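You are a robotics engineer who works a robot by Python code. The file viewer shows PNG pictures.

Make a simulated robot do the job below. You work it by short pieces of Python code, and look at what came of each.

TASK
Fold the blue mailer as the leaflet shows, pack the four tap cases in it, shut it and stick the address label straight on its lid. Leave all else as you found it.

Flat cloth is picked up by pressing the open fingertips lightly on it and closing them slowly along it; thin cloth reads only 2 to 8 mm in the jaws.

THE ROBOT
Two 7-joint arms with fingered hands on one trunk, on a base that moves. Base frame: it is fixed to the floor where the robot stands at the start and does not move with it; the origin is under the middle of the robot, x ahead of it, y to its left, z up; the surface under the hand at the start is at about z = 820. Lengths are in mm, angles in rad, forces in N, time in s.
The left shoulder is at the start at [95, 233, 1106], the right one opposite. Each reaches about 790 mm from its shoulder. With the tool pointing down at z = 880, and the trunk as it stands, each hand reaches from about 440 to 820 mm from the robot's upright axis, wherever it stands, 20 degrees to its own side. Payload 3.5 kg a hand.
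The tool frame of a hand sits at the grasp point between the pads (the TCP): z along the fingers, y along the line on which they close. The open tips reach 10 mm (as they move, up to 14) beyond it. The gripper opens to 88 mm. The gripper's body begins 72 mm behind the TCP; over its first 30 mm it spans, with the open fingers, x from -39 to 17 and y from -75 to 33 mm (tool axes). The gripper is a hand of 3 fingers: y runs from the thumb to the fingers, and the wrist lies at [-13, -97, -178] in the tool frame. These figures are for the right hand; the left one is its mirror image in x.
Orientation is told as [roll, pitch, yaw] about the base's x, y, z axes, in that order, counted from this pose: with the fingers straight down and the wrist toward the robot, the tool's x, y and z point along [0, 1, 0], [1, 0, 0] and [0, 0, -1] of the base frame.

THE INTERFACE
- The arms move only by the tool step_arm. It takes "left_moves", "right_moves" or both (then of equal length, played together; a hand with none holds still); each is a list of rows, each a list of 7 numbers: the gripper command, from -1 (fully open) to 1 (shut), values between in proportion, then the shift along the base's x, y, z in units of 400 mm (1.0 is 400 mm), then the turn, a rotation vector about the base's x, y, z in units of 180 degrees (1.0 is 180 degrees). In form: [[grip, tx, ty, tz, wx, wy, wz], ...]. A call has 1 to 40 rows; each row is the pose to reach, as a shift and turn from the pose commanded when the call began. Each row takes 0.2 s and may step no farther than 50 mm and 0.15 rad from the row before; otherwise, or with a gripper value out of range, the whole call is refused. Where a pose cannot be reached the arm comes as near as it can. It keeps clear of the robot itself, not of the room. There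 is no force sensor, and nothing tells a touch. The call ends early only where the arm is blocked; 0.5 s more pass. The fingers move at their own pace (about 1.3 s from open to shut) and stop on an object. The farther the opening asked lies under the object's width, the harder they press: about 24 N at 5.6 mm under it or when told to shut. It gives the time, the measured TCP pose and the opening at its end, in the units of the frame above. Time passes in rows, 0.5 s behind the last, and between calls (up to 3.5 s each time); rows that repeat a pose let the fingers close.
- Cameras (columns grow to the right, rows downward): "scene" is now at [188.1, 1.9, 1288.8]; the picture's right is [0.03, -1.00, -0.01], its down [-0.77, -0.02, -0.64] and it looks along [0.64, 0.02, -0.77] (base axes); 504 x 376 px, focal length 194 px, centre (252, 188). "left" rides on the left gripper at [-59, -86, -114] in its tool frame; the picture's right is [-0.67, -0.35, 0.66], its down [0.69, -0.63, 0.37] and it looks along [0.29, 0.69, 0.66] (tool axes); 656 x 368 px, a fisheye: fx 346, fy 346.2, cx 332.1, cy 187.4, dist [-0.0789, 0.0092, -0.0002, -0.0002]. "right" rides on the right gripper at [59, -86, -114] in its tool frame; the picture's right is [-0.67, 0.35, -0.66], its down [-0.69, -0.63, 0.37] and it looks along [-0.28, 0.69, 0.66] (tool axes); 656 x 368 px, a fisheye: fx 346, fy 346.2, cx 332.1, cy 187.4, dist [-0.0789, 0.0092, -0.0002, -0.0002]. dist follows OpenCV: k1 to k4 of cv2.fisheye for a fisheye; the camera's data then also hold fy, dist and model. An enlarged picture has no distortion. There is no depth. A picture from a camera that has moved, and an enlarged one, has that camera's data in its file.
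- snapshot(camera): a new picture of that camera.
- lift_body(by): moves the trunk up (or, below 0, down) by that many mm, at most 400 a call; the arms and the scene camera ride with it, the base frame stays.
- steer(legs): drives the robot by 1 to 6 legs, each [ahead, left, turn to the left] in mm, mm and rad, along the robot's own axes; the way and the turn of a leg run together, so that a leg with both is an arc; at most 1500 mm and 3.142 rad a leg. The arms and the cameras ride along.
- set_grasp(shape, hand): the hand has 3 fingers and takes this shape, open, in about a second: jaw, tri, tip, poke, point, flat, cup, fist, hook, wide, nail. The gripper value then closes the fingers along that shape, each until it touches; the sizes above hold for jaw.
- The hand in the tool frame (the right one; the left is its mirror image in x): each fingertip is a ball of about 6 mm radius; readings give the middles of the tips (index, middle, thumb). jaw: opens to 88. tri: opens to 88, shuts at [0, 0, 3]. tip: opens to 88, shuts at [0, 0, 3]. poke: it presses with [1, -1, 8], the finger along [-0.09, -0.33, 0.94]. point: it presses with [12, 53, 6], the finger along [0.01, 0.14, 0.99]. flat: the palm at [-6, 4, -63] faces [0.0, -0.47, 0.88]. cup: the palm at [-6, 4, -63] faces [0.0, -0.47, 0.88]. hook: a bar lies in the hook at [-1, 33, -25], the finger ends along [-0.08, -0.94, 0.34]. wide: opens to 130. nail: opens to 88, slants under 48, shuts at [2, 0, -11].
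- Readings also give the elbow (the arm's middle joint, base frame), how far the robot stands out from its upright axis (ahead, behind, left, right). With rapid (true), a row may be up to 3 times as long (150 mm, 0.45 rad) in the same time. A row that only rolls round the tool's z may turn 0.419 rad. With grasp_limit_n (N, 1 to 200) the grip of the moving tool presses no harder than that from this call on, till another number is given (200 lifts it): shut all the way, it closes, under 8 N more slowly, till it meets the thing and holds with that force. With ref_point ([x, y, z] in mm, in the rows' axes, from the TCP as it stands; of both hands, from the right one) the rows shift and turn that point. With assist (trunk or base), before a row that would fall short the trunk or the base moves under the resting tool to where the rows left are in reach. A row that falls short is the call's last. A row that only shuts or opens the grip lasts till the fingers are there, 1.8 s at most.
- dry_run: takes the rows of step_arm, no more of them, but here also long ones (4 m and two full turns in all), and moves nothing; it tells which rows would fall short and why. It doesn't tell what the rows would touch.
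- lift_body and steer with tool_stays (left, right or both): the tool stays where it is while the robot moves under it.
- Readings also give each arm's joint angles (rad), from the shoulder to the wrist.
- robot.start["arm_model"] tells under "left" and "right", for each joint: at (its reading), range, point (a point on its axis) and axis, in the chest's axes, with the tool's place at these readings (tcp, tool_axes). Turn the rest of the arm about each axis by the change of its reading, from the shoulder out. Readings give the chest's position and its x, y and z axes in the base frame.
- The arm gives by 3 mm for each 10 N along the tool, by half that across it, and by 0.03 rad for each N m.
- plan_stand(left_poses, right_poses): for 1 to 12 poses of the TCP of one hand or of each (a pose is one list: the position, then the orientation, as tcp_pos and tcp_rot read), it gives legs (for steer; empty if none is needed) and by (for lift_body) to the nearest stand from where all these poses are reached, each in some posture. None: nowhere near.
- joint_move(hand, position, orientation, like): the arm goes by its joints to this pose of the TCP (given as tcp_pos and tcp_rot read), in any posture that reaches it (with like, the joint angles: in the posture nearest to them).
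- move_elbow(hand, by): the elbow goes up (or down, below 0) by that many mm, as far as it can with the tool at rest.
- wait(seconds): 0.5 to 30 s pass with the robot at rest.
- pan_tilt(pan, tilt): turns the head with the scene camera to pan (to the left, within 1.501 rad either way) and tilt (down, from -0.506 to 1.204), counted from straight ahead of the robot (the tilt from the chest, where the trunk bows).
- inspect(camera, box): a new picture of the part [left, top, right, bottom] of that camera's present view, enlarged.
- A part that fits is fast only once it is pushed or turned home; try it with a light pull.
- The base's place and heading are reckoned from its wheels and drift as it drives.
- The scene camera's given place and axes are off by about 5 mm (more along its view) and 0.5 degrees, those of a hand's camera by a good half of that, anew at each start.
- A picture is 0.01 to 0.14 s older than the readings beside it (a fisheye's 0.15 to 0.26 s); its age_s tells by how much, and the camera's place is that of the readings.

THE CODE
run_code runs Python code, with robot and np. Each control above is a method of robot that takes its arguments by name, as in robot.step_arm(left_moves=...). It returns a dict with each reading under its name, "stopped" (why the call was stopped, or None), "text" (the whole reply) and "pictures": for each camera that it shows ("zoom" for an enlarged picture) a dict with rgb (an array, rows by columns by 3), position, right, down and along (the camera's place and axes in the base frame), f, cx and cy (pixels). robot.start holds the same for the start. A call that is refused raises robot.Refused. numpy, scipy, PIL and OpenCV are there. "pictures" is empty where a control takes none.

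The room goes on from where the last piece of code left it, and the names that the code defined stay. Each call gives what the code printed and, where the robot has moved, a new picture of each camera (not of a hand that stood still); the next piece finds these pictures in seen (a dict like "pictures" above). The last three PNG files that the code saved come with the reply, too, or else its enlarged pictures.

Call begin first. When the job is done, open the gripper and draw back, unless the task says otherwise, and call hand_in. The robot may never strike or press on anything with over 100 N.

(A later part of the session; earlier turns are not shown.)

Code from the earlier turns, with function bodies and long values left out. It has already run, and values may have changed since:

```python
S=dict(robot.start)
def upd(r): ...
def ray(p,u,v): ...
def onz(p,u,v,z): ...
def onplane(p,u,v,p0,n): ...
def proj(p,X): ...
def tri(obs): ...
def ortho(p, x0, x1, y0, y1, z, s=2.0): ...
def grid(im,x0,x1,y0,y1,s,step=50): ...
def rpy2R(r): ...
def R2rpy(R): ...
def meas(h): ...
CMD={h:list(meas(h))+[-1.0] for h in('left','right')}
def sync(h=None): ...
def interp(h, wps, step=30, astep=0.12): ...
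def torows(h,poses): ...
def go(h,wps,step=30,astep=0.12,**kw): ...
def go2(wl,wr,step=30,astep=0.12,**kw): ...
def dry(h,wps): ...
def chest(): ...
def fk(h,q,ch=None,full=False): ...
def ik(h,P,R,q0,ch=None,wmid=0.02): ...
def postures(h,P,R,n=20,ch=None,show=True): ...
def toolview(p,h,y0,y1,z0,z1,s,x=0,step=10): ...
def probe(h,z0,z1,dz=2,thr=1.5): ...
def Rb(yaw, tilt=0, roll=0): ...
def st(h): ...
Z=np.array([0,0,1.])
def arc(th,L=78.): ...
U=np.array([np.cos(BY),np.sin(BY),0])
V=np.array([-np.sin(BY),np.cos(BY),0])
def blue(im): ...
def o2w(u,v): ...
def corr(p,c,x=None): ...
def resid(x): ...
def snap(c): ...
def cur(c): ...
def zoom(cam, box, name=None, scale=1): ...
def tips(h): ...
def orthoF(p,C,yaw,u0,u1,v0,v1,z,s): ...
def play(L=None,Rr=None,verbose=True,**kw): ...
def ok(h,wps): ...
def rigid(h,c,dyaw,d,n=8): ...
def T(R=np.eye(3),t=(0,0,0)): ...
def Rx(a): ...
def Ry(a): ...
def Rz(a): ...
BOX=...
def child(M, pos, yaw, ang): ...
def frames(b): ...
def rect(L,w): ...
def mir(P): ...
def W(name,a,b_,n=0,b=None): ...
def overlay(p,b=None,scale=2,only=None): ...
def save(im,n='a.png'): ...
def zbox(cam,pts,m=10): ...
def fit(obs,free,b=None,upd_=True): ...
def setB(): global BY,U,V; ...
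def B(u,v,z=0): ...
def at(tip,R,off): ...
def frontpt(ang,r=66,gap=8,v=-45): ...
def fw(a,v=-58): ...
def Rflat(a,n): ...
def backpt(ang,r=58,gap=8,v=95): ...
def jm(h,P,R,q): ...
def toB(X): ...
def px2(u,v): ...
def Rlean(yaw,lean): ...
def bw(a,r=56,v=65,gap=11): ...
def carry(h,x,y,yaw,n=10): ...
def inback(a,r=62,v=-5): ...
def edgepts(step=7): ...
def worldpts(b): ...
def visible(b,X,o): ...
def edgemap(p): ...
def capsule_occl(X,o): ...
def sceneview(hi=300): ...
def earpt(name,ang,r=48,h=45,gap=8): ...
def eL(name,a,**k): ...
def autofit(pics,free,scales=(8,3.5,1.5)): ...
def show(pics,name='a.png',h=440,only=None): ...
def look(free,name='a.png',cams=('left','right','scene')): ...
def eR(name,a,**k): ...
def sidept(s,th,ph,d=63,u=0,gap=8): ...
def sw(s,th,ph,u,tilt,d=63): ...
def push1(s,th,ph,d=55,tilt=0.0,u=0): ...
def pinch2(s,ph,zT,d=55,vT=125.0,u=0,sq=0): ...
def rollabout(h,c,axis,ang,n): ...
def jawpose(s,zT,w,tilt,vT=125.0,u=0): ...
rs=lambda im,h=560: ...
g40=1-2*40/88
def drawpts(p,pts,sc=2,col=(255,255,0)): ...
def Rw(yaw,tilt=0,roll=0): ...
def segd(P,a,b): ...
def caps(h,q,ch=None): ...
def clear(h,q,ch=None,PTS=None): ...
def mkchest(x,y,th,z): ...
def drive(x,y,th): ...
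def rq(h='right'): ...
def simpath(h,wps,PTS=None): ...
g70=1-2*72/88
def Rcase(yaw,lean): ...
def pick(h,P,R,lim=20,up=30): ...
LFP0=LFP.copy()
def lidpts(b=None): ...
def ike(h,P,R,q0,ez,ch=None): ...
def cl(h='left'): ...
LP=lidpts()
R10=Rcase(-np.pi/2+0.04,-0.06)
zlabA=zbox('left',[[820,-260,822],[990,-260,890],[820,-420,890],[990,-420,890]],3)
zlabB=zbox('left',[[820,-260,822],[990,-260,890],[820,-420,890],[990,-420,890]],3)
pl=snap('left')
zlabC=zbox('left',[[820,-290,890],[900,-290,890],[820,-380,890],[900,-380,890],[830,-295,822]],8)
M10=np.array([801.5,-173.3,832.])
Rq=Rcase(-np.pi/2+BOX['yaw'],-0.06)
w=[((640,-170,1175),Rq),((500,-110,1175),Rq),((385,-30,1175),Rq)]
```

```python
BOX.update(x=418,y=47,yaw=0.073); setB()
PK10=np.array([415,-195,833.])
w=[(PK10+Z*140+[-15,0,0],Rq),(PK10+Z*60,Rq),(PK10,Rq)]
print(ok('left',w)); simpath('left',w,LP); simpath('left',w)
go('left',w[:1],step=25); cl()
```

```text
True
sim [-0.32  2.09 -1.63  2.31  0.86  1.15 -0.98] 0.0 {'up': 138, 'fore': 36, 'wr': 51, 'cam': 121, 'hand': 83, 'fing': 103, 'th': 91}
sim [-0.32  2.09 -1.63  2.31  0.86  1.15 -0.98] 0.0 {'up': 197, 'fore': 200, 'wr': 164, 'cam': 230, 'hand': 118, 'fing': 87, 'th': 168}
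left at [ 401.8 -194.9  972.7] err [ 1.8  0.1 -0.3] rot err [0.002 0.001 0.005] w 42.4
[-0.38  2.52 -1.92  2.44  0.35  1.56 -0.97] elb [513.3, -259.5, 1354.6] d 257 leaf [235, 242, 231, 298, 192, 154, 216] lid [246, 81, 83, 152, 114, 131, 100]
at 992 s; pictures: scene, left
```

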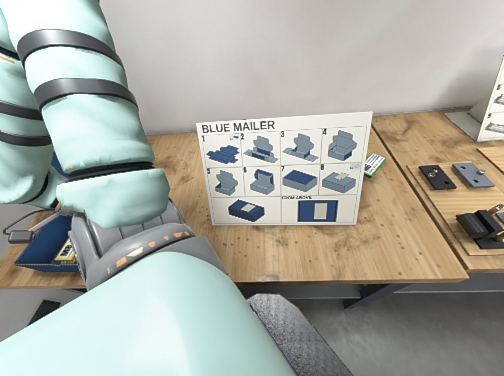

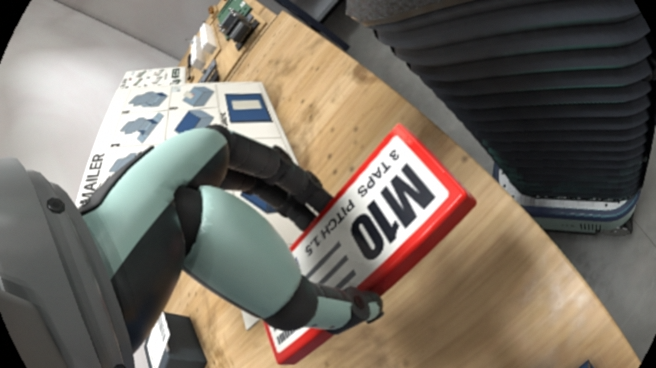

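```python
PK10=np.array([408,-210,833.])
go('left',[(PK10+Z*60,Rq)],step=20); cl()
if min(clear('left',rq('left'),None,LP).values())>35:
    go('left',[(PK10+Z*15,Rq)],step=15); go('left',[(PK10,Rq)],step=6); cl()
    go('left',[(None,None,g70)]); go('left',[(PK10+Z*130,Rq)],step=25); cl()
```

```text
left at [ 408.8 -209.9  892.5] err [ 0.8  0.1 -0.5] rot err [-0.     0.002  0.002] w 42.4
[-0.32  2.3  -1.74  2.44  0.7   1.26 -0.96] elb [524.5, -212.2, 1315.0] d 256 leaf [214, 212, 183, 250, 141, 103, 173] lid [196, 64, 66, 130, 94, 132, 102]
left at [ 409.6 -210.8  847.3] err [ 1.6 -0.8 -0.7] rot err [-0.002  0.001  0.004] w 42.4
left at [ 409.6 -210.5  833.3] err [ 1.6 -0.5  0.3] rot err [0.001 0.002 0.004] w 42.4
[-0.27  2.09 -1.68  2.36  0.89  1.12 -1.02] elb [530.6, -165.1, 1264.2] d 278 leaf [197, 200, 159, 226, 115, 86, 160] lid [137, 44, 60, 130, 94, 145, 113]
left at [ 409.4 -210.7  833.1] err [ 1.4 -0.7  0.1] rot err [0.001 0.002 0.004] w 73.1
left at [ 409.3 -209.7  963.2] err [1.3 0.3 0.2] rot err [0.001 0.002 0.004] w 73.1
[-0.38  2.54 -1.85  2.48  0.43  1.49 -0.92] elb [513.7, -265.7, 1358.8] d 246 leaf [236, 235, 213, 281, 175, 138, 198] lid [248, 78, 80, 146, 109, 133, 95]
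at 1002 s; pictures: scene, left
```

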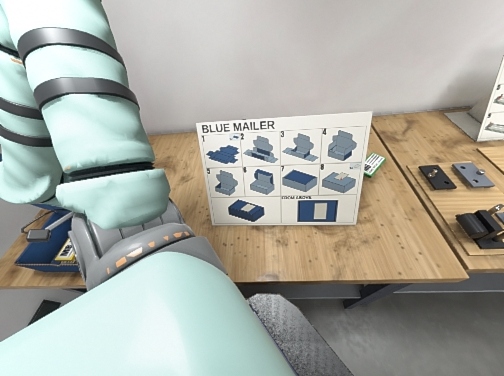

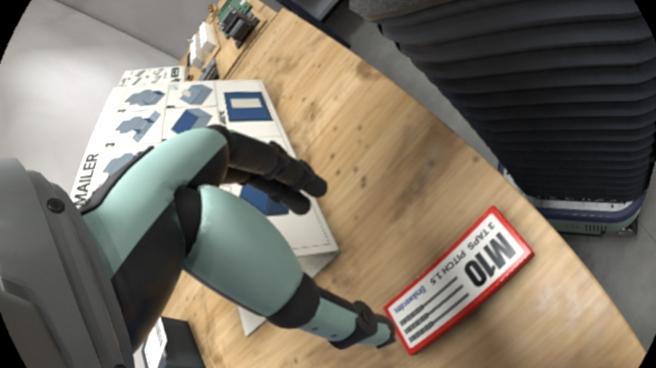

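```python
upd(robot.lift_body(by=200)); sync(); print(S['left_tcp_pos'],S['right_tcp_pos'],S['chest position'])
qL0=np.array([0.84,1.618,-0.487,1.878,2.649,-1.555,-0.211])
Pt,Rt=fk('left',qL0); print(np.round(Pt),R2rpy(Rt))
w=[(Pt,Rt)]; print(ok('left',w)); go('left',[((480,-300,1260),Rq),(Pt,Rt)],step=30); cl()
q0=rq('left')
for t in np.linspace(0,1,7):
    qq=q0+(qL0-q0)*t; Pp,_,pts=fk('left',qq,None,True); print(np.round(Pp),np.round(pts[3]),min(clear('left',qq).values()),min(clear('left',qq,None,LP).values()))
```

```text
[401.5, -202.4, 1166.4] [269.5, -864.5, 1226.4] [88.8, -455.6, 1349.4]
[ 595. -530. 1304.] [ 6.38852509e-05 -7.73138560e-03 -2.01039352e+00]
left hand would fall short: row 1, 2 (row 1: joint 2, 4 at its end (1 is at the shoulder); short by 202.0 mm and 0.262 rad; another posture of the arm reaches the last pose; with assist the robot looks for a place from which the rows are in reach)
left fingertips at the last pose, as now bent (base frame): [[573.0, -565.0, 1302.0], [585.0, -571.0, 1302.0], [614.0, -491.0, 1301.0]]
False
left at [ 402.6 -202.6 1167.5] err [-192.6  327.4 -136.4] rot err [-0.085 -0.106  0.516] w 73.1
[-0.69  2.56 -1.61  2.5   0.51  1.61 -1.02] elb [496.7, -244.4, 1555.2] d 240 leaf [399, 379, 322, 388, 289, 250, 290] lid [364, 210, 184, 226, 205, 212, 146]
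[ 400. -199. 1167.] [ 497. -241. 1555.] 250 146
[ 460. -202. 1092.] [ 486. -190. 1543.] 165 80
[ 543. -241. 1044.] [ 484. -151. 1515.] 60 68
[ 615. -314. 1042.] [ 493. -131. 1479.] -4 153
[ 649. -406. 1090.] [ 512. -131. 1444.] -5 262
[ 638. -489. 1185.] [ 536. -150. 1417.] 86 265
[ 597. -530. 1305.] [ 561. -184. 1404.] 209 270
at 1008 s; pictures: scene, right, left
```

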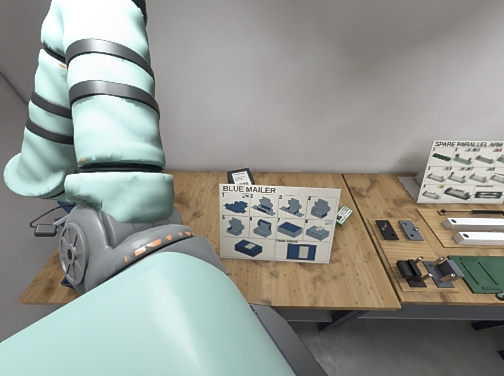

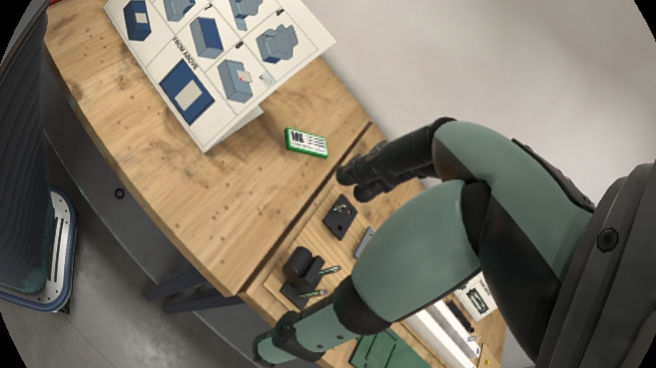

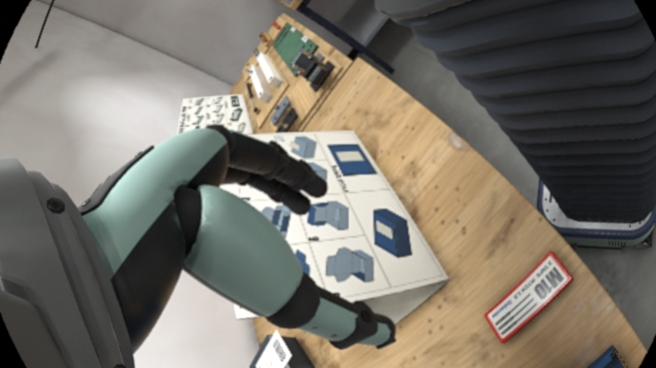

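```python
sync()
drive(0,-560,0.0)
Pt,Rt=fk('left',qL0); q0=rq('left')
for t in np.linspace(0,1,7):
    qq=q0+(qL0-q0)*t; Pp,_,pts=fk('left',qq,None,True); print(np.round(Pp),np.round(pts[3]),min(clear('left',qq).values()),min(clear('left',qq,None,LP).values()))
try: jm('left',Pt,Rt,qL0)
except Exception as e: print(e)
upd(robot.pan_tilt(pan=-0.2,tilt=0.75))
```

```text
base [-1.7, -562.7, -0.015] None
[   6. -164. 1168.] [ 103. -126. 1556.] 562 477
[  50. -124. 1093.] [  59.  -97. 1544.] 497 421
[ 136.  -92. 1045.] [  31.  -72. 1516.] 414 327
[ 238.  -93. 1043.] [  23.  -51. 1480.] 334 223
[ 327. -133. 1091.] [  36.  -37. 1444.] 270 155
[ 379. -199. 1185.] [  67.  -33. 1417.] 254 195
[ 379. -258. 1306.] [ 108.  -40. 1405.] 326 278
left [378.8, -257.1, 1304.7] [0.833, 1.644, -0.473, 1.901, 2.662, -1.545, -0.211] [106.8, -40.4, 1408.6]
at 1019 s; pictures: scene, right, left
```

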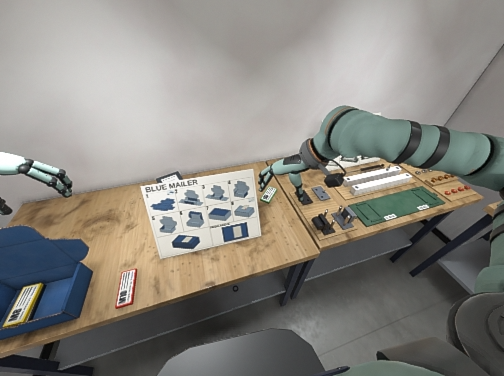

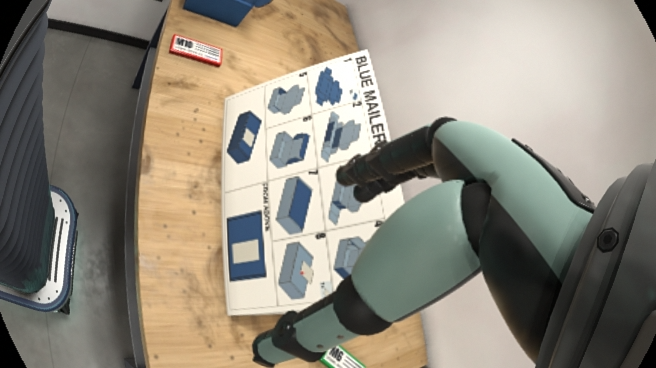

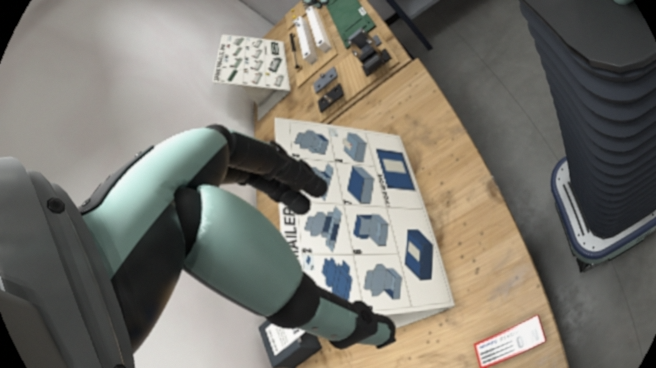

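```python
drive(130,-630,0.0)
R6=Rcase(0.865,0.06)
w=[((690,-880,1226),R6,g70)]; assert ok('right',w); go('right',w,step=30); cl('right')
upd(robot.lift_body(by=-210)); sync(); print(S['right_tcp_pos'],S['left_tcp_pos']); cl('right'); cl('left')
go('right',[((735,-870,920),R6,g70)],step=25); cl('right')
pb=snap('right'); save(grid(ortho(pb,660,850,-930,-700,836,4),660,850,-930,-700,4,25))
```

```text
base [128.0, -632.3, 0.002] None
right at [ 692.1 -882.5 1226.3] err [ 2.1 -2.5  0.3] rot err [0.    0.006 0.008] w 75.8
[ 1.2   1.12 -0.92  1.44  2.06 -1.32  0.01] elb [373.7, -1081.1, 1358.7] d 480 leaf [483, 353, 275, 301, 230, 181, 232] lid [838, 879, 818, 823, 786, 763, 821]
[689.4, -881.9, 1017.1] [504.1, -318.8, 1097.4]
[ 1.19  1.25 -0.73  1.68  2.02 -1.38  0.16] elb [392.2, -1104.7, 1131.0] d 436 leaf [378, 216, 151, 177, 120, 126, 169] lid [759, 811, 761, 767, 740, 733, 783]
[ 0.86  2.02 -0.5   2.05  2.88 -1.31 -0.48] elb [211.2, -118.1, 1260.7] d 355 leaf [362, 226, 169, 236, 143, 111, 143] lid [285, 190, 195, 229, 226, 240, 158]
right at [ 738.8 -870.3  916.9] err [ 3.8 -0.3 -3.1] rot err [-0.002  0.002 -0.002] w 70.2
[ 1.09  1.04 -0.77  1.46  1.82 -1.23 -0.01] elb [417.4, -1074.7, 1072.7] d 476 leaf [343, 174, 137, 144, 146, 157, 174] lid [758, 789, 749, 751, 737, 737, 778]
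at 1030 s; pictures: scene, right, left, a.png
```

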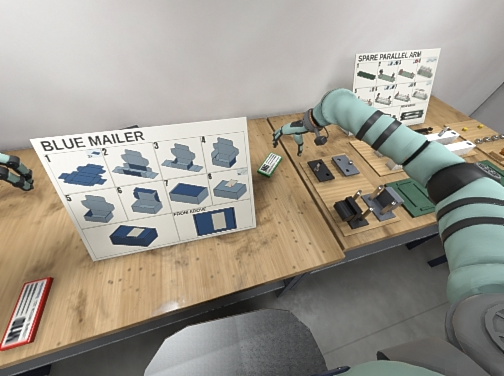

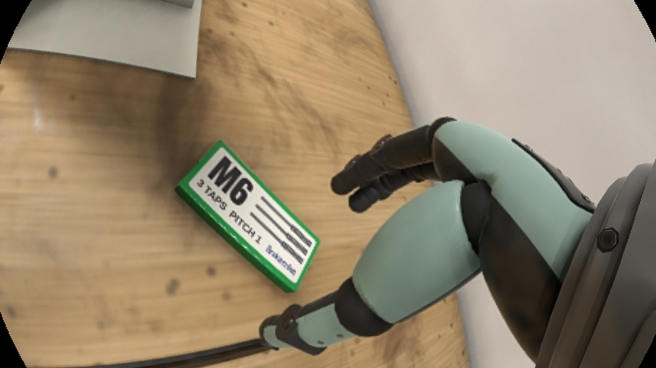

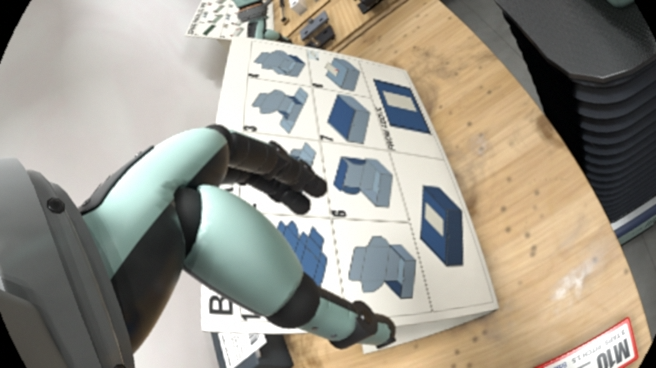

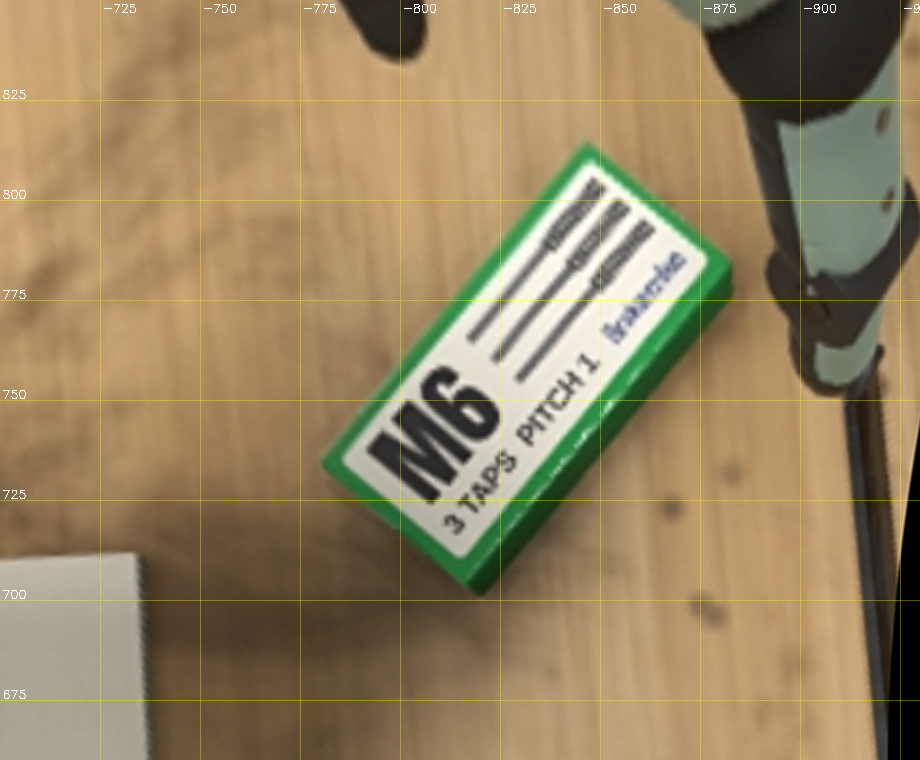

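```python
R6=Rcase(0.877,0.06)
pick('right',(759.4,-831.6,833),R6)
p=CMD['right'][0]
w=[(p+Z*20,R6),((720,-850,960),R6),((550,-850,990),Rcase(1.2,0.06))]
assert ok('right',w); go('right',w,step=25); cl('right')
drive(-45,-632,0.0)
print(S['right_tcp_pos'],S['left_tcp_pos'])
drive(-45,-110,0.0)
upd(robot.pan_tilt(pan=0.15,tilt=0.75))
print(S['right_tcp_pos'],S['left_tcp_pos'],S['right_width'],S['left_elbow'])
BOX.update(x=415,y=40); setB()
pics=look(['x','y','yaw'])
```

```text
right at [ 759.2 -830.5  831.8] err [ 1.8  2.  -1.2] rot err [-0.001  0.002 -0.003] w 70.0
right at [ 759.1 -830.6  832. ] err [ 1.7  1.9 -1. ] rot err [-0.002  0.003 -0.003] w 47.2
47.2 [[ 773.8 -804.6  828.2]
 [ 785.1 -813.9  829.9]
 [ 739.9 -854.3  830. ]]
right at [ 551.8 -850.3  986.2] err [ 1.8 -0.3 -3.8] rot err [-0.002 -0.    -0.004] w 43.0
[ 0.88  1.49 -0.57  2.18  2.12 -1.21 -0.01] elb [320.4, -1148.5, 1140.2] d 323 leaf [394, 232, 168, 225, 113, 76, 173] lid [762, 783, 725, 757, 684, 668, 745]
base [-42.1, -631.2, 0.0] None
[378.9, -852.8, 988.3] [334.7, -321.2, 1095.2]
base [-45.5, -108.5, 0.001] None
[376.2, -326.0, 987.9] [331.6, 206.6, 1095.7] 42.5 [38.7, 410.0, 1260.8]
{'x': 416.6, 'y': 47.8, 'yaw': 0.065} inl 0.44 497 off [-0.1 -0.1  0.1 -0.1  0.1  0.4  3.8  1.  -0.7]
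at 1043 s; pictures: scene, right, left, a.png
```

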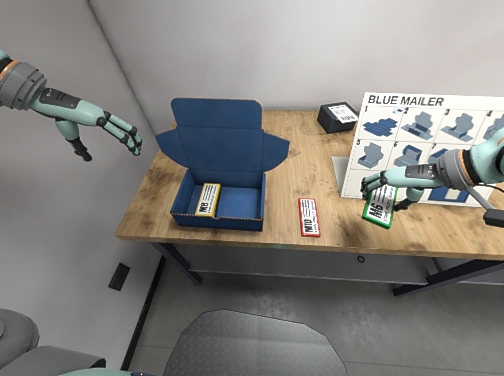

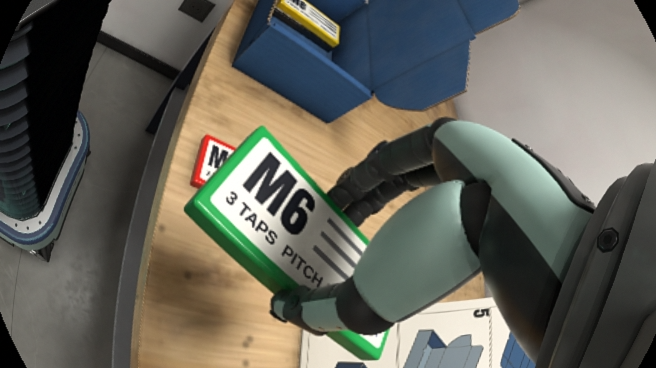

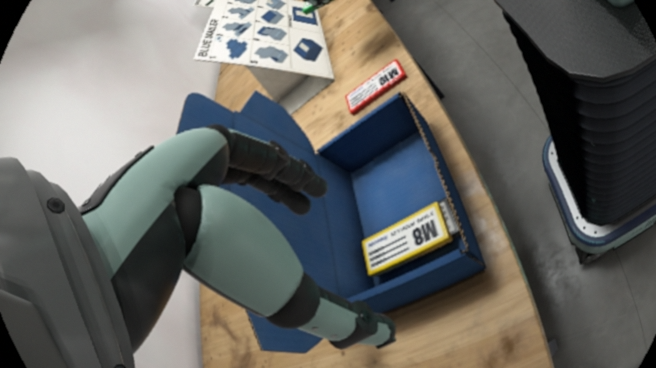

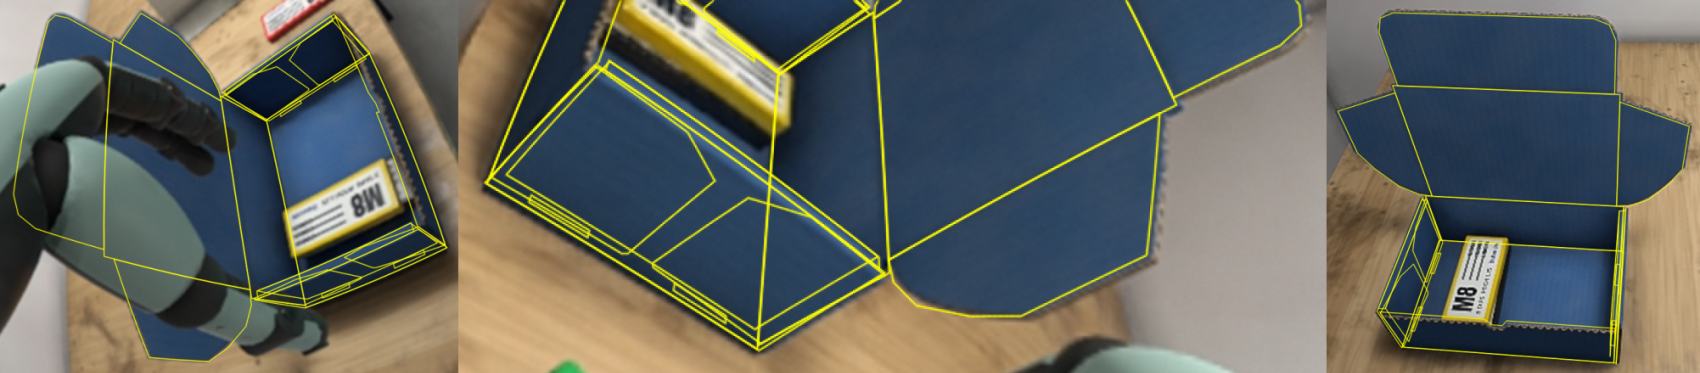

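```python
Rp=Rcase(np.pi/2+BOX['yaw'],0.06); g58=1-2*58/88
w=[((390,-180,960),Rp),(B(-1,-39,115),Rp)]
assert ok('right',w+[(B(1,-39,12),Rp)]); go('right',w,step=25)
pics=look(['x','y','yaw'])
go('right',[(B(0,-39,80),Rp),(B(0,-39,30),Rp)],step=14)
go('right',[(B(0,-39,13.5),Rp)],step=6)
go('right',[(None,None,g58)])
go('right',[(B(0,-39,40),Rp),(B(-5,-45,120),Rp),((405,-250,940),Rp,g70),((405,-255,905),Rp)],step=22)
pb=snap('right')
save(grid(ortho(pb,320,510,-280,-130,836,4),320,510,-280,-130,4,25),'b.png')
zs=zbox('scene',[B(-80,125,0),B(80,125,80),B(-80,-125,80),B(80,-125,80)],4); save(zs['rgb'],'c.png')
```

```text
right at [418.2   9.3 938.5] err [0.  0.5 1. ] rot err [-0.001 -0.003 -0.001] w 42.2
{'x': 415.4, 'y': 46.9, 'yaw': 0.068} inl 0.52 374 off [ 0.5  0.3 -0.1 -0.9 -0.4 -0.   5.7  1.7 -1.1]
right at [415.3   9.  852.5] err [-2.7  1.   0. ] rot err [-0.001 -0.003 -0.001] w 41.9
right at [416.8   9.  835.1] err [-1.2  1.  -0.9] rot err [-0.003 -0.003 -0.001] w 41.9
right at [417.6   8.  836.5] err [-0.4 -0.   0.5] rot err [-0.001 -0.006 -0.001] w 58.5
right at [ 407.5 -255.2  906. ] err [ 2.5 -0.2  1. ] rot err [-0.001 -0.006 -0.001] w 71.8
at 1055 s; pictures: scene, right, a.png, b.png, c.png
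```

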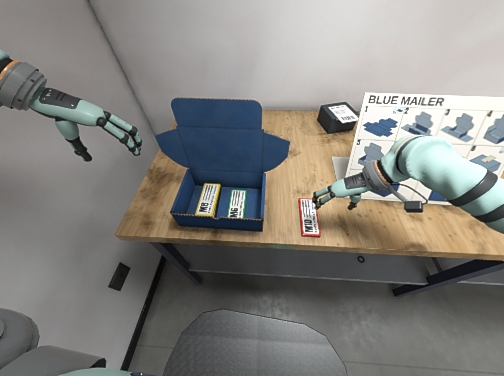

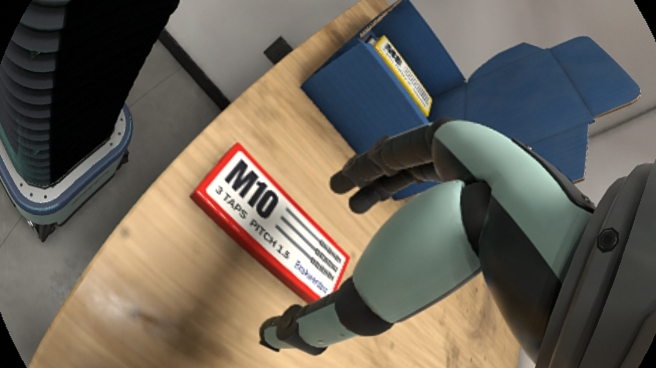

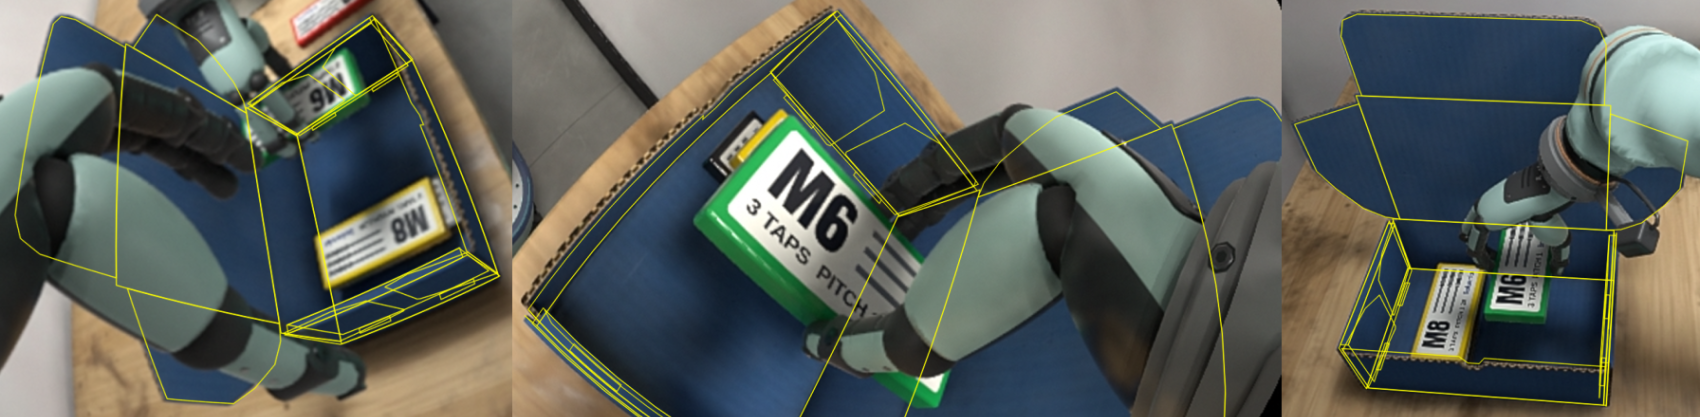

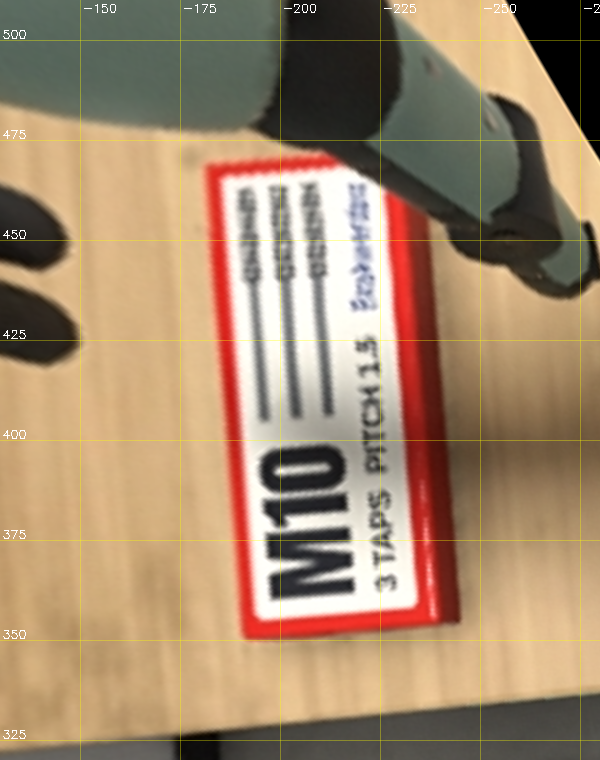

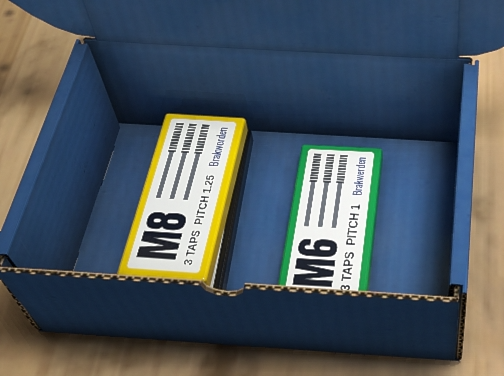

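```python
R=Rcase(np.pi/2+0.08,0.06)
pick('right',(411.5,-210,831.5),R)
p=CMD['right'][0]; zg=S['right_tcp_pos'][2]-821.5
w=[(p+Z*15,R),((405,-200,938),Rp),(B(-1,-39,116),Rp)]
assert ok('right',w); go('right',w,step=22)
go('right',[(B(0,-39,80),Rp),(B(1,-39,42),Rp)],step=14)
e=np.array(S['right_tcp_pos'])-CMD['right'][0]
go('right',[(B(2,-39,1+13.5+zg+1)-np.clip(e,-2,2),Rp)],step=5)
go('right',[(None,None,g58)])
go('right',[(B(0,-39,55),Rp),(B(-5,-45,130),Rp)],step=22)
pb=snap('right')
zs=zbox('scene',[B(-80,125,0),B(80,125,80),B(-80,-125,80),B(80,-125,80)],4); save(zs['rgb'],'c.png')
```

```text
right at [ 410.5 -207.9  833.1] err [-1.3  1.4  1.6] rot err [-0.004  0.001  0.002] w 71.8
right at [ 410.3 -207.9  833.4] err [-1.5  1.4  1.9] rot err [-0.004  0.001  0.002] w 43.1
43.1 [[ 403.  -179.6  829.6]
 [ 417.2 -179.5  831. ]
 [ 412.9 -238.2  830.1]]
right at [417.    8.  938.7] err [-0.   0.1  0.2] rot err [-0.005 -0.    -0.002] w 41.6
right at [419.3  10.5 863. ] err [ 0.3  2.4 -1.5] rot err [-0.005 -0.    -0.002] w 41.6
right at [419.9   6.7 852.8] err [0.2 0.6 1.4] rot err [-0.005 -0.    -0.002] w 41.6
right at [420.    6.5 853.3] err [0.3 0.4 1.9] rot err [-0.005 -0.    -0.002] w 60.2
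right at [413.1   4.7 952.1] err [-0.3  3.  -0.4] rot err [-0.005 -0.    -0.002] w 59.4
at 1068 s; pictures: scene, right, c.png
```

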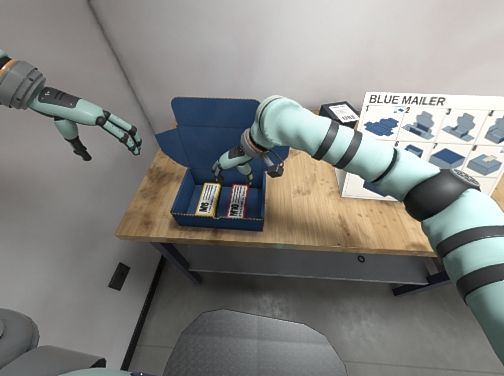

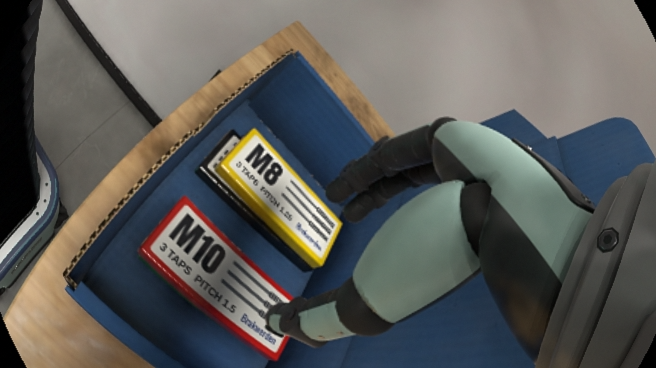

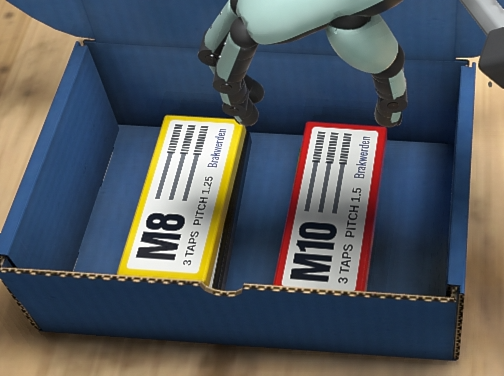

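```python
for n,(u,v),z in(('M12',(236,131),838),('M12',(197,168),838),('M10',(186,197),853),('M10',(139,247),853),('M8',(253,128),853)): print(n,np.round(toB(onz(pb,u,v,z))))
RL=Rb(-np.pi/2,0);RR=Rb(np.pi/2,0)
wl=[(B(-15,125,135),RL,g40),(B(-5,114.5,115),RL,g40),(B(-5,114.5,55),RL,g40)]
wr=[(B(-5,-110,130),RR,g40),(B(-5,-114.5,120),RR,g40),(B(-5,-114.5,55),RR,g40)]
assert ok('left',wl) and ok('right',wr)
go2(wl[:2],wr[:2]); print(S['left_elbow']); pics=look(['x','y','yaw'])
```

```text
M12 [-62.  70.  16.]
M12 [-63.  16.  16.]
M10 [-56. -15.  30.]
M10 [-59. -64.  30.]
M8 [-54.  72.  30.]
left at [402.9 162.1 937.3] err [ 0.3  1.3 -0.2] rot err [-0.003  0.008 -0.   ] w 38.8
right at [417.5 -67.2 942.8] err [-0.6  0.5  0.3] rot err [-0.005 -0.003  0.   ] w 40.1
[160.1, 401.1, 1109.3]
{'x': 414.3, 'y': 47.7, 'yaw': 0.072} inl 0.59 483 off [ 0.6  0.1 -0.3 -1.  -0.1  0.5  5.3  0.2 -0.5]
at 1070 s; pictures: scene, right, left, a.png
```

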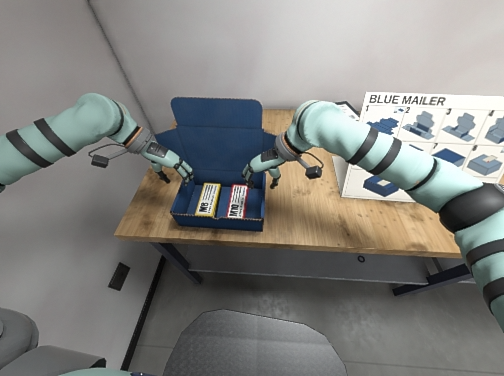

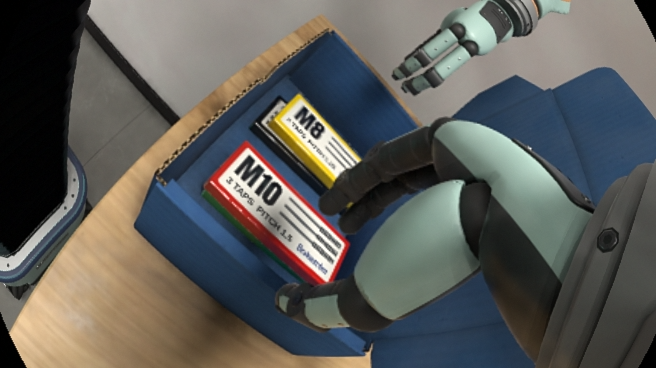

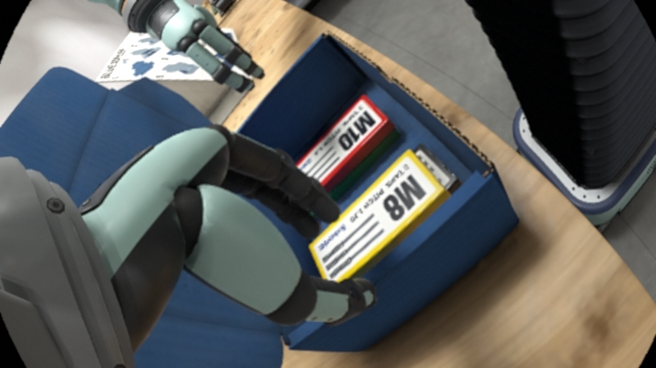

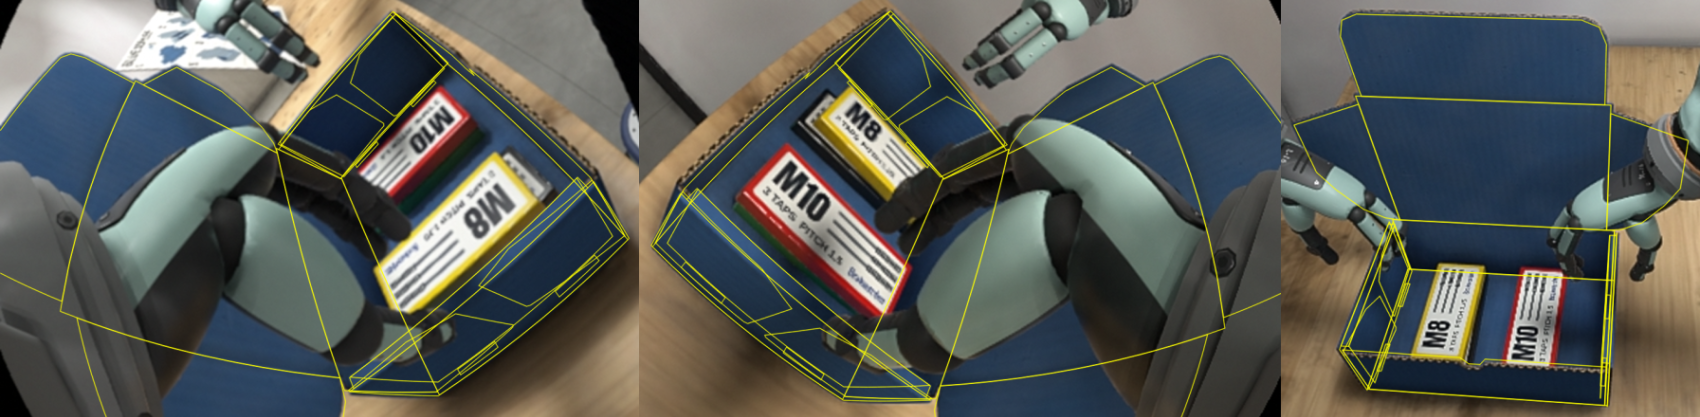

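```python
RL=Rb(-np.pi/2,0);RR=Rb(np.pi/2,0)
go2([(B(-5,114.5,55),RL,g40)],[(B(-5,-114.5,55),RR,g40)],step=20)
go2([(None,None,1.0)],[(None,None,1.0)],grasp_limit_n=15)
c=B(0,0); d=[430-BOX['x'],-60-BOX['y'],0]; dy=0.0-BOX['yaw']
wl=rigid('left',c,dy,d,16); wr=rigid('right',c,dy,d,16)
assert ok('left',wl[-1:]) and ok('right',wr[-1:])
go2(wl,wr); BOX.update(x=430,y=-60,yaw=0.0); setB()
go2([(None,None,g40)],[(None,None,g40)])
pl,pr=CMD['left'][0],CMD['right'][0]
go2([(pl+Z*70,None,None),(pl+Z*75-U*40,None,-1)],[(pr+Z*70,None,None),(pr+Z*75-U*40,None,-1)],step=20)
upd(robot.pan_tilt(pan=0.08,tilt=0.65))
pics=look(['x','y','yaw','front','back','lid','tuck','dl','dr'])
```

```text
left at [403.2 161.8 878.9] err [2.1 0.3 1.4] rot err [-0.001  0.008 -0.004] w 39.8
right at [416.2 -63.2 878.2] err [-1.4  3.7  0.7] rot err [-0.003 -0.001 -0.004] w 40.1
left at [403.3 162.1 878.4] err [2.2 0.6 0.9] rot err [-0.001  0.008 -0.004] w 5.2
right at [416.1 -63.5 877.7] err [-1.5  3.4  0.2] rot err [-0.005 -0.001 -0.002] w 4.6
left at [425.4  57.5 876.9] err [ 0.4  3.  -0.6] rot err [-0.002  0.001  0.004] w 5.2
right at [ 424.7 -172.6  878.8] err [-0.3  1.9  1.3] rot err [ 0.     0.002 -0.003] w 3.9
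left at [425.8  57.3 877. ] err [ 0.8  2.8 -0.5] rot err [-0.002 -0.001  0.004] w 40.1
right at [ 424.6 -172.4  879.2] err [-0.4  2.1  1.7] rot err [ 0.     0.002 -0.003] w 40.0
left at [386.2  56.3 951.9] err [ 1.2  1.8 -0.6] rot err [-0.003 -0.002  0.006] w 81.7
right at [ 385.  -175.6  952.8] err [-0.  -1.1  0.3] rot err [ 0.     0.002 -0.003] w 81.5
{'x': 432.1, 'y': -60.6, 'yaw': 0.007, 'front': 87.9, 'back': 77.2, 'lid': 12.4, 'tuck': 0.2, 'dl': 2.2, 'dr': 4.2} inl 0.65 366 off [ 0.5  0.   0.  -0.3 -0.2  0.1 -2.1  3.1  0.3]
at 1083 s; pictures: scene, right, left, a.png
```

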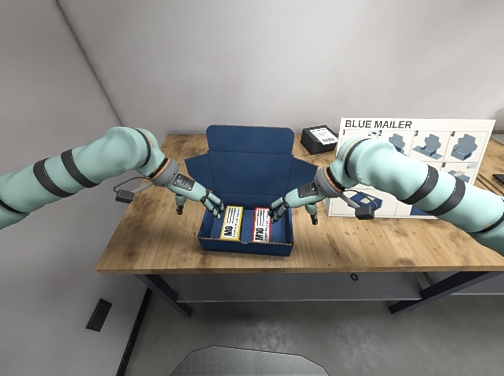

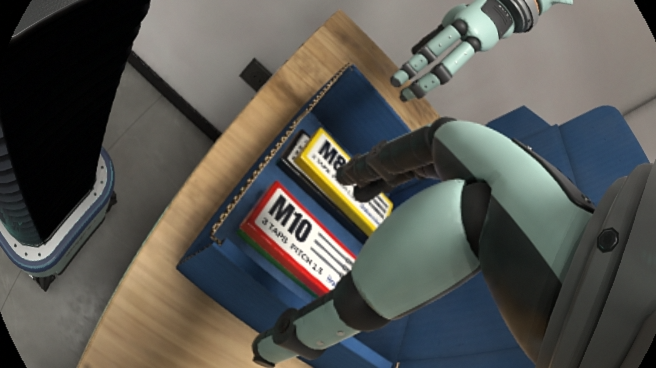

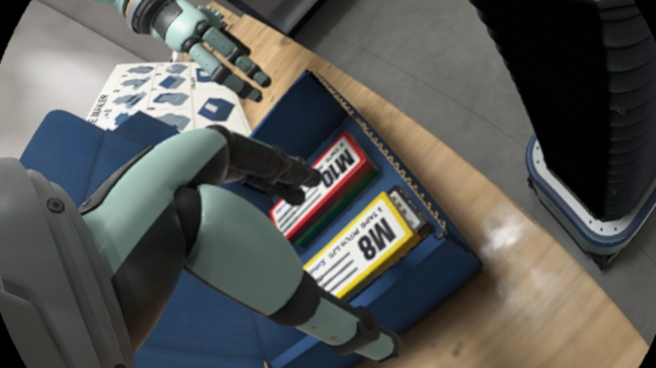

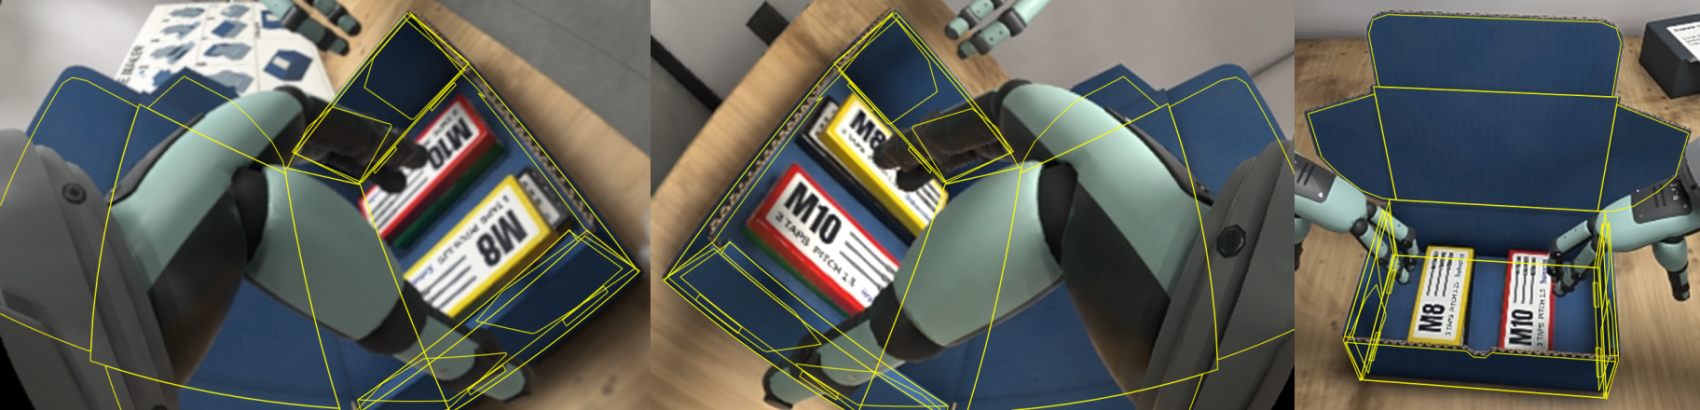

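```python
BOX.update(x=430,y=-59,yaw=0.005,front=88.5,back=88,lid=0.5,tuck=0,dl=0,dr=0); setB()
pics=look(['x','y','yaw','lid'])
def flappt(s,ph,a=48,b=88,gap=7,bb=None):
    q=dict(bb or BOX); q['d'+s]=ph
    return W('d'+s,a,-b if s=='l' else b,-gap,q)
print([np.round(toB(flappt('r',p))) for p in (0,45,90)],[np.round(toB(flappt('l',p))) for p in (0,45,90)])
def sweep(s,ph,gap=7,a=48,b=88,roll=1.05,yaw=0.0):
    sg=1 if s=='r' else -1
    R=Rb(sg*yaw,0,sg*roll); return (at(flappt(s,ph,a,b,gap),R,[-2*sg,50,3])[0],R,-1.0)
for s,h in(('r','right'),('l','left')):
    for ph in(0,92):
        P,R,g=sweep(s,ph); q,ep,er=ik(h,P,R,rq(h),wmid=0.005); pts=fk(h,q,None,True)[2]
        print(h,ph,np.round(P),np.round(q,2),round(ep),np.round(pts[3]),np.round(pts[5]),min(clear(h,q).values()))
print(rq('left'),rq('right'),S['chest position'])
```

```text
{'x': 431.9, 'y': -59.9, 'yaw': 0.005, 'lid': -0.0} inl 0.65 330 off [ 0.1  0.1 -0.1 -0.5 -0.3  0.1  6.2  3.  -1.3]
[array([  88., -156.,  165.]), array([  52., -146.,  166.]), array([  33., -114.,  167.])] [array([ 88., 156., 165.]), array([ 52., 146., 166.]), array([ 33., 114., 167.])]
right 0 [ 471. -217.  991.] [ 0.71  1.07 -0.53  2.03  1.37 -0.71  1.47] 0 [ 175. -579. 1020.] [ 375. -378. 1068.] 87
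right 92 [ 416. -174.  993.] [ 0.64  0.99 -0.52  2.26  1.1  -0.88  1.8 ] 0 [ 169. -568.  993.] [ 319. -335. 1070.] 148
left 0 [470.  97. 991.] [ 0.55  1.26 -0.4   1.95  1.85 -0.62  0.98] 0 [ 127.  406. 1051.] [ 372.  258. 1068.] 393
left 92 [415.  54. 993.] [ 0.5   1.33 -0.44  2.22  1.42 -0.52  1.42] 0 [ 112.  415. 1065.] [ 317.  215. 1070.] 363
[ 1.049  1.197 -0.764  1.995  2.239 -1.389 -0.258] [ 1.176  0.948 -0.846  1.981  2.051 -1.401  0.005] [-25.2, -105.0, 1137.1]
at 1083 s; pictures: a.png
```

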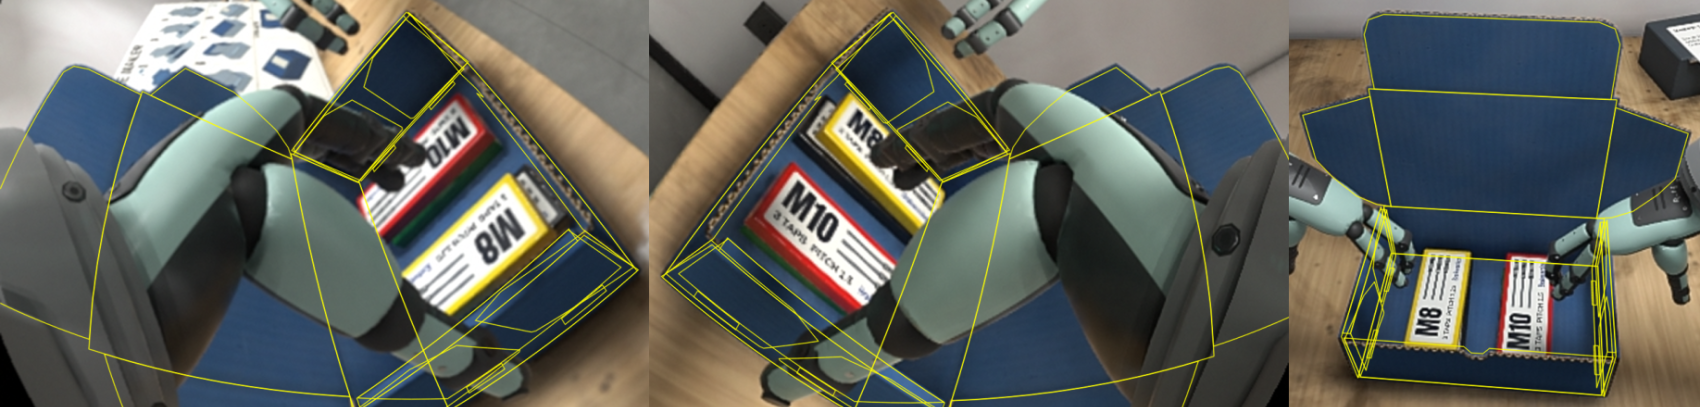

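```python
DRIFT=np.array([-12,4,0.]); LFP=LFP0+DRIFT
Rs=sweep('r',0)[1]; P0=sweep('r',0,gap=20)[0]
wr=[(B(-45,-190,170),Rb(1.0,0,0.3),-1),(P0-V*50-U*70,Rs,-1),(P0-V*50,Rs,-1)]
simpath('right',wr); assert ok('right',wr); go('right',wr,step=25); cl('right')
HL=W('tuck',22,0)-V*45; RH=Rb(0,0.03)
wl=[(B(-30,90,250),Rb(-0.8),-1),(B(0,-20,335),RH,-1),(HL+Z*75,RH,g40)]
assert ok('left',wl); go('left',wl,step=25); cl('left')
pics=look(['x','y','yaw','lid'])
print(toB(HL))
```

```text
sim [ 0.55  0.92 -0.22  1.93  1.63 -0.96  1.19] 0.0 {'up': 283, 'fore': 171, 'wr': 116, 'cam': 180, 'hand': 69, 'fing': 50, 'th': 125}
right at [ 484.8 -264.3  990.6] err [0.6 2.5 0.2] rot err [-0.005  0.005  0.01 ] w 82.4
[ 0.83  1.31 -0.74  1.96  1.7  -0.45  1.13] elb [164.5, -611.4, 1086.2] d 376 leaf [370, 173, 119, 183, 72, 56, 128] lid [489, 282, 206, 230, 171, 125, 146]
left at [ 516.6 -103.4 1141.6] err [ 0.3  1.1 -1.2] rot err [ 0.001 -0.005 -0.003] w 39.4
[ 2.03  0.7  -1.28  1.52  1.86 -1.81  1.85] elb [306.4, 175.1, 1271.6] d 464 leaf [565, 352, 280, 295, 243, 215, 264] lid [191, 176, 115, 170, 89, 69, 63]
{'x': 436.1, 'y': -56.9, 'yaw': 0.003, 'lid': 0.6} inl 0.6 520 off [-0.1 -0.2 -0.3 -0.   0.2  0.2  2.7  0.2 -0.3]
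[ 80.1 -47.8 245.3]
at 1092 s; pictures: scene, right, left, a.png
```

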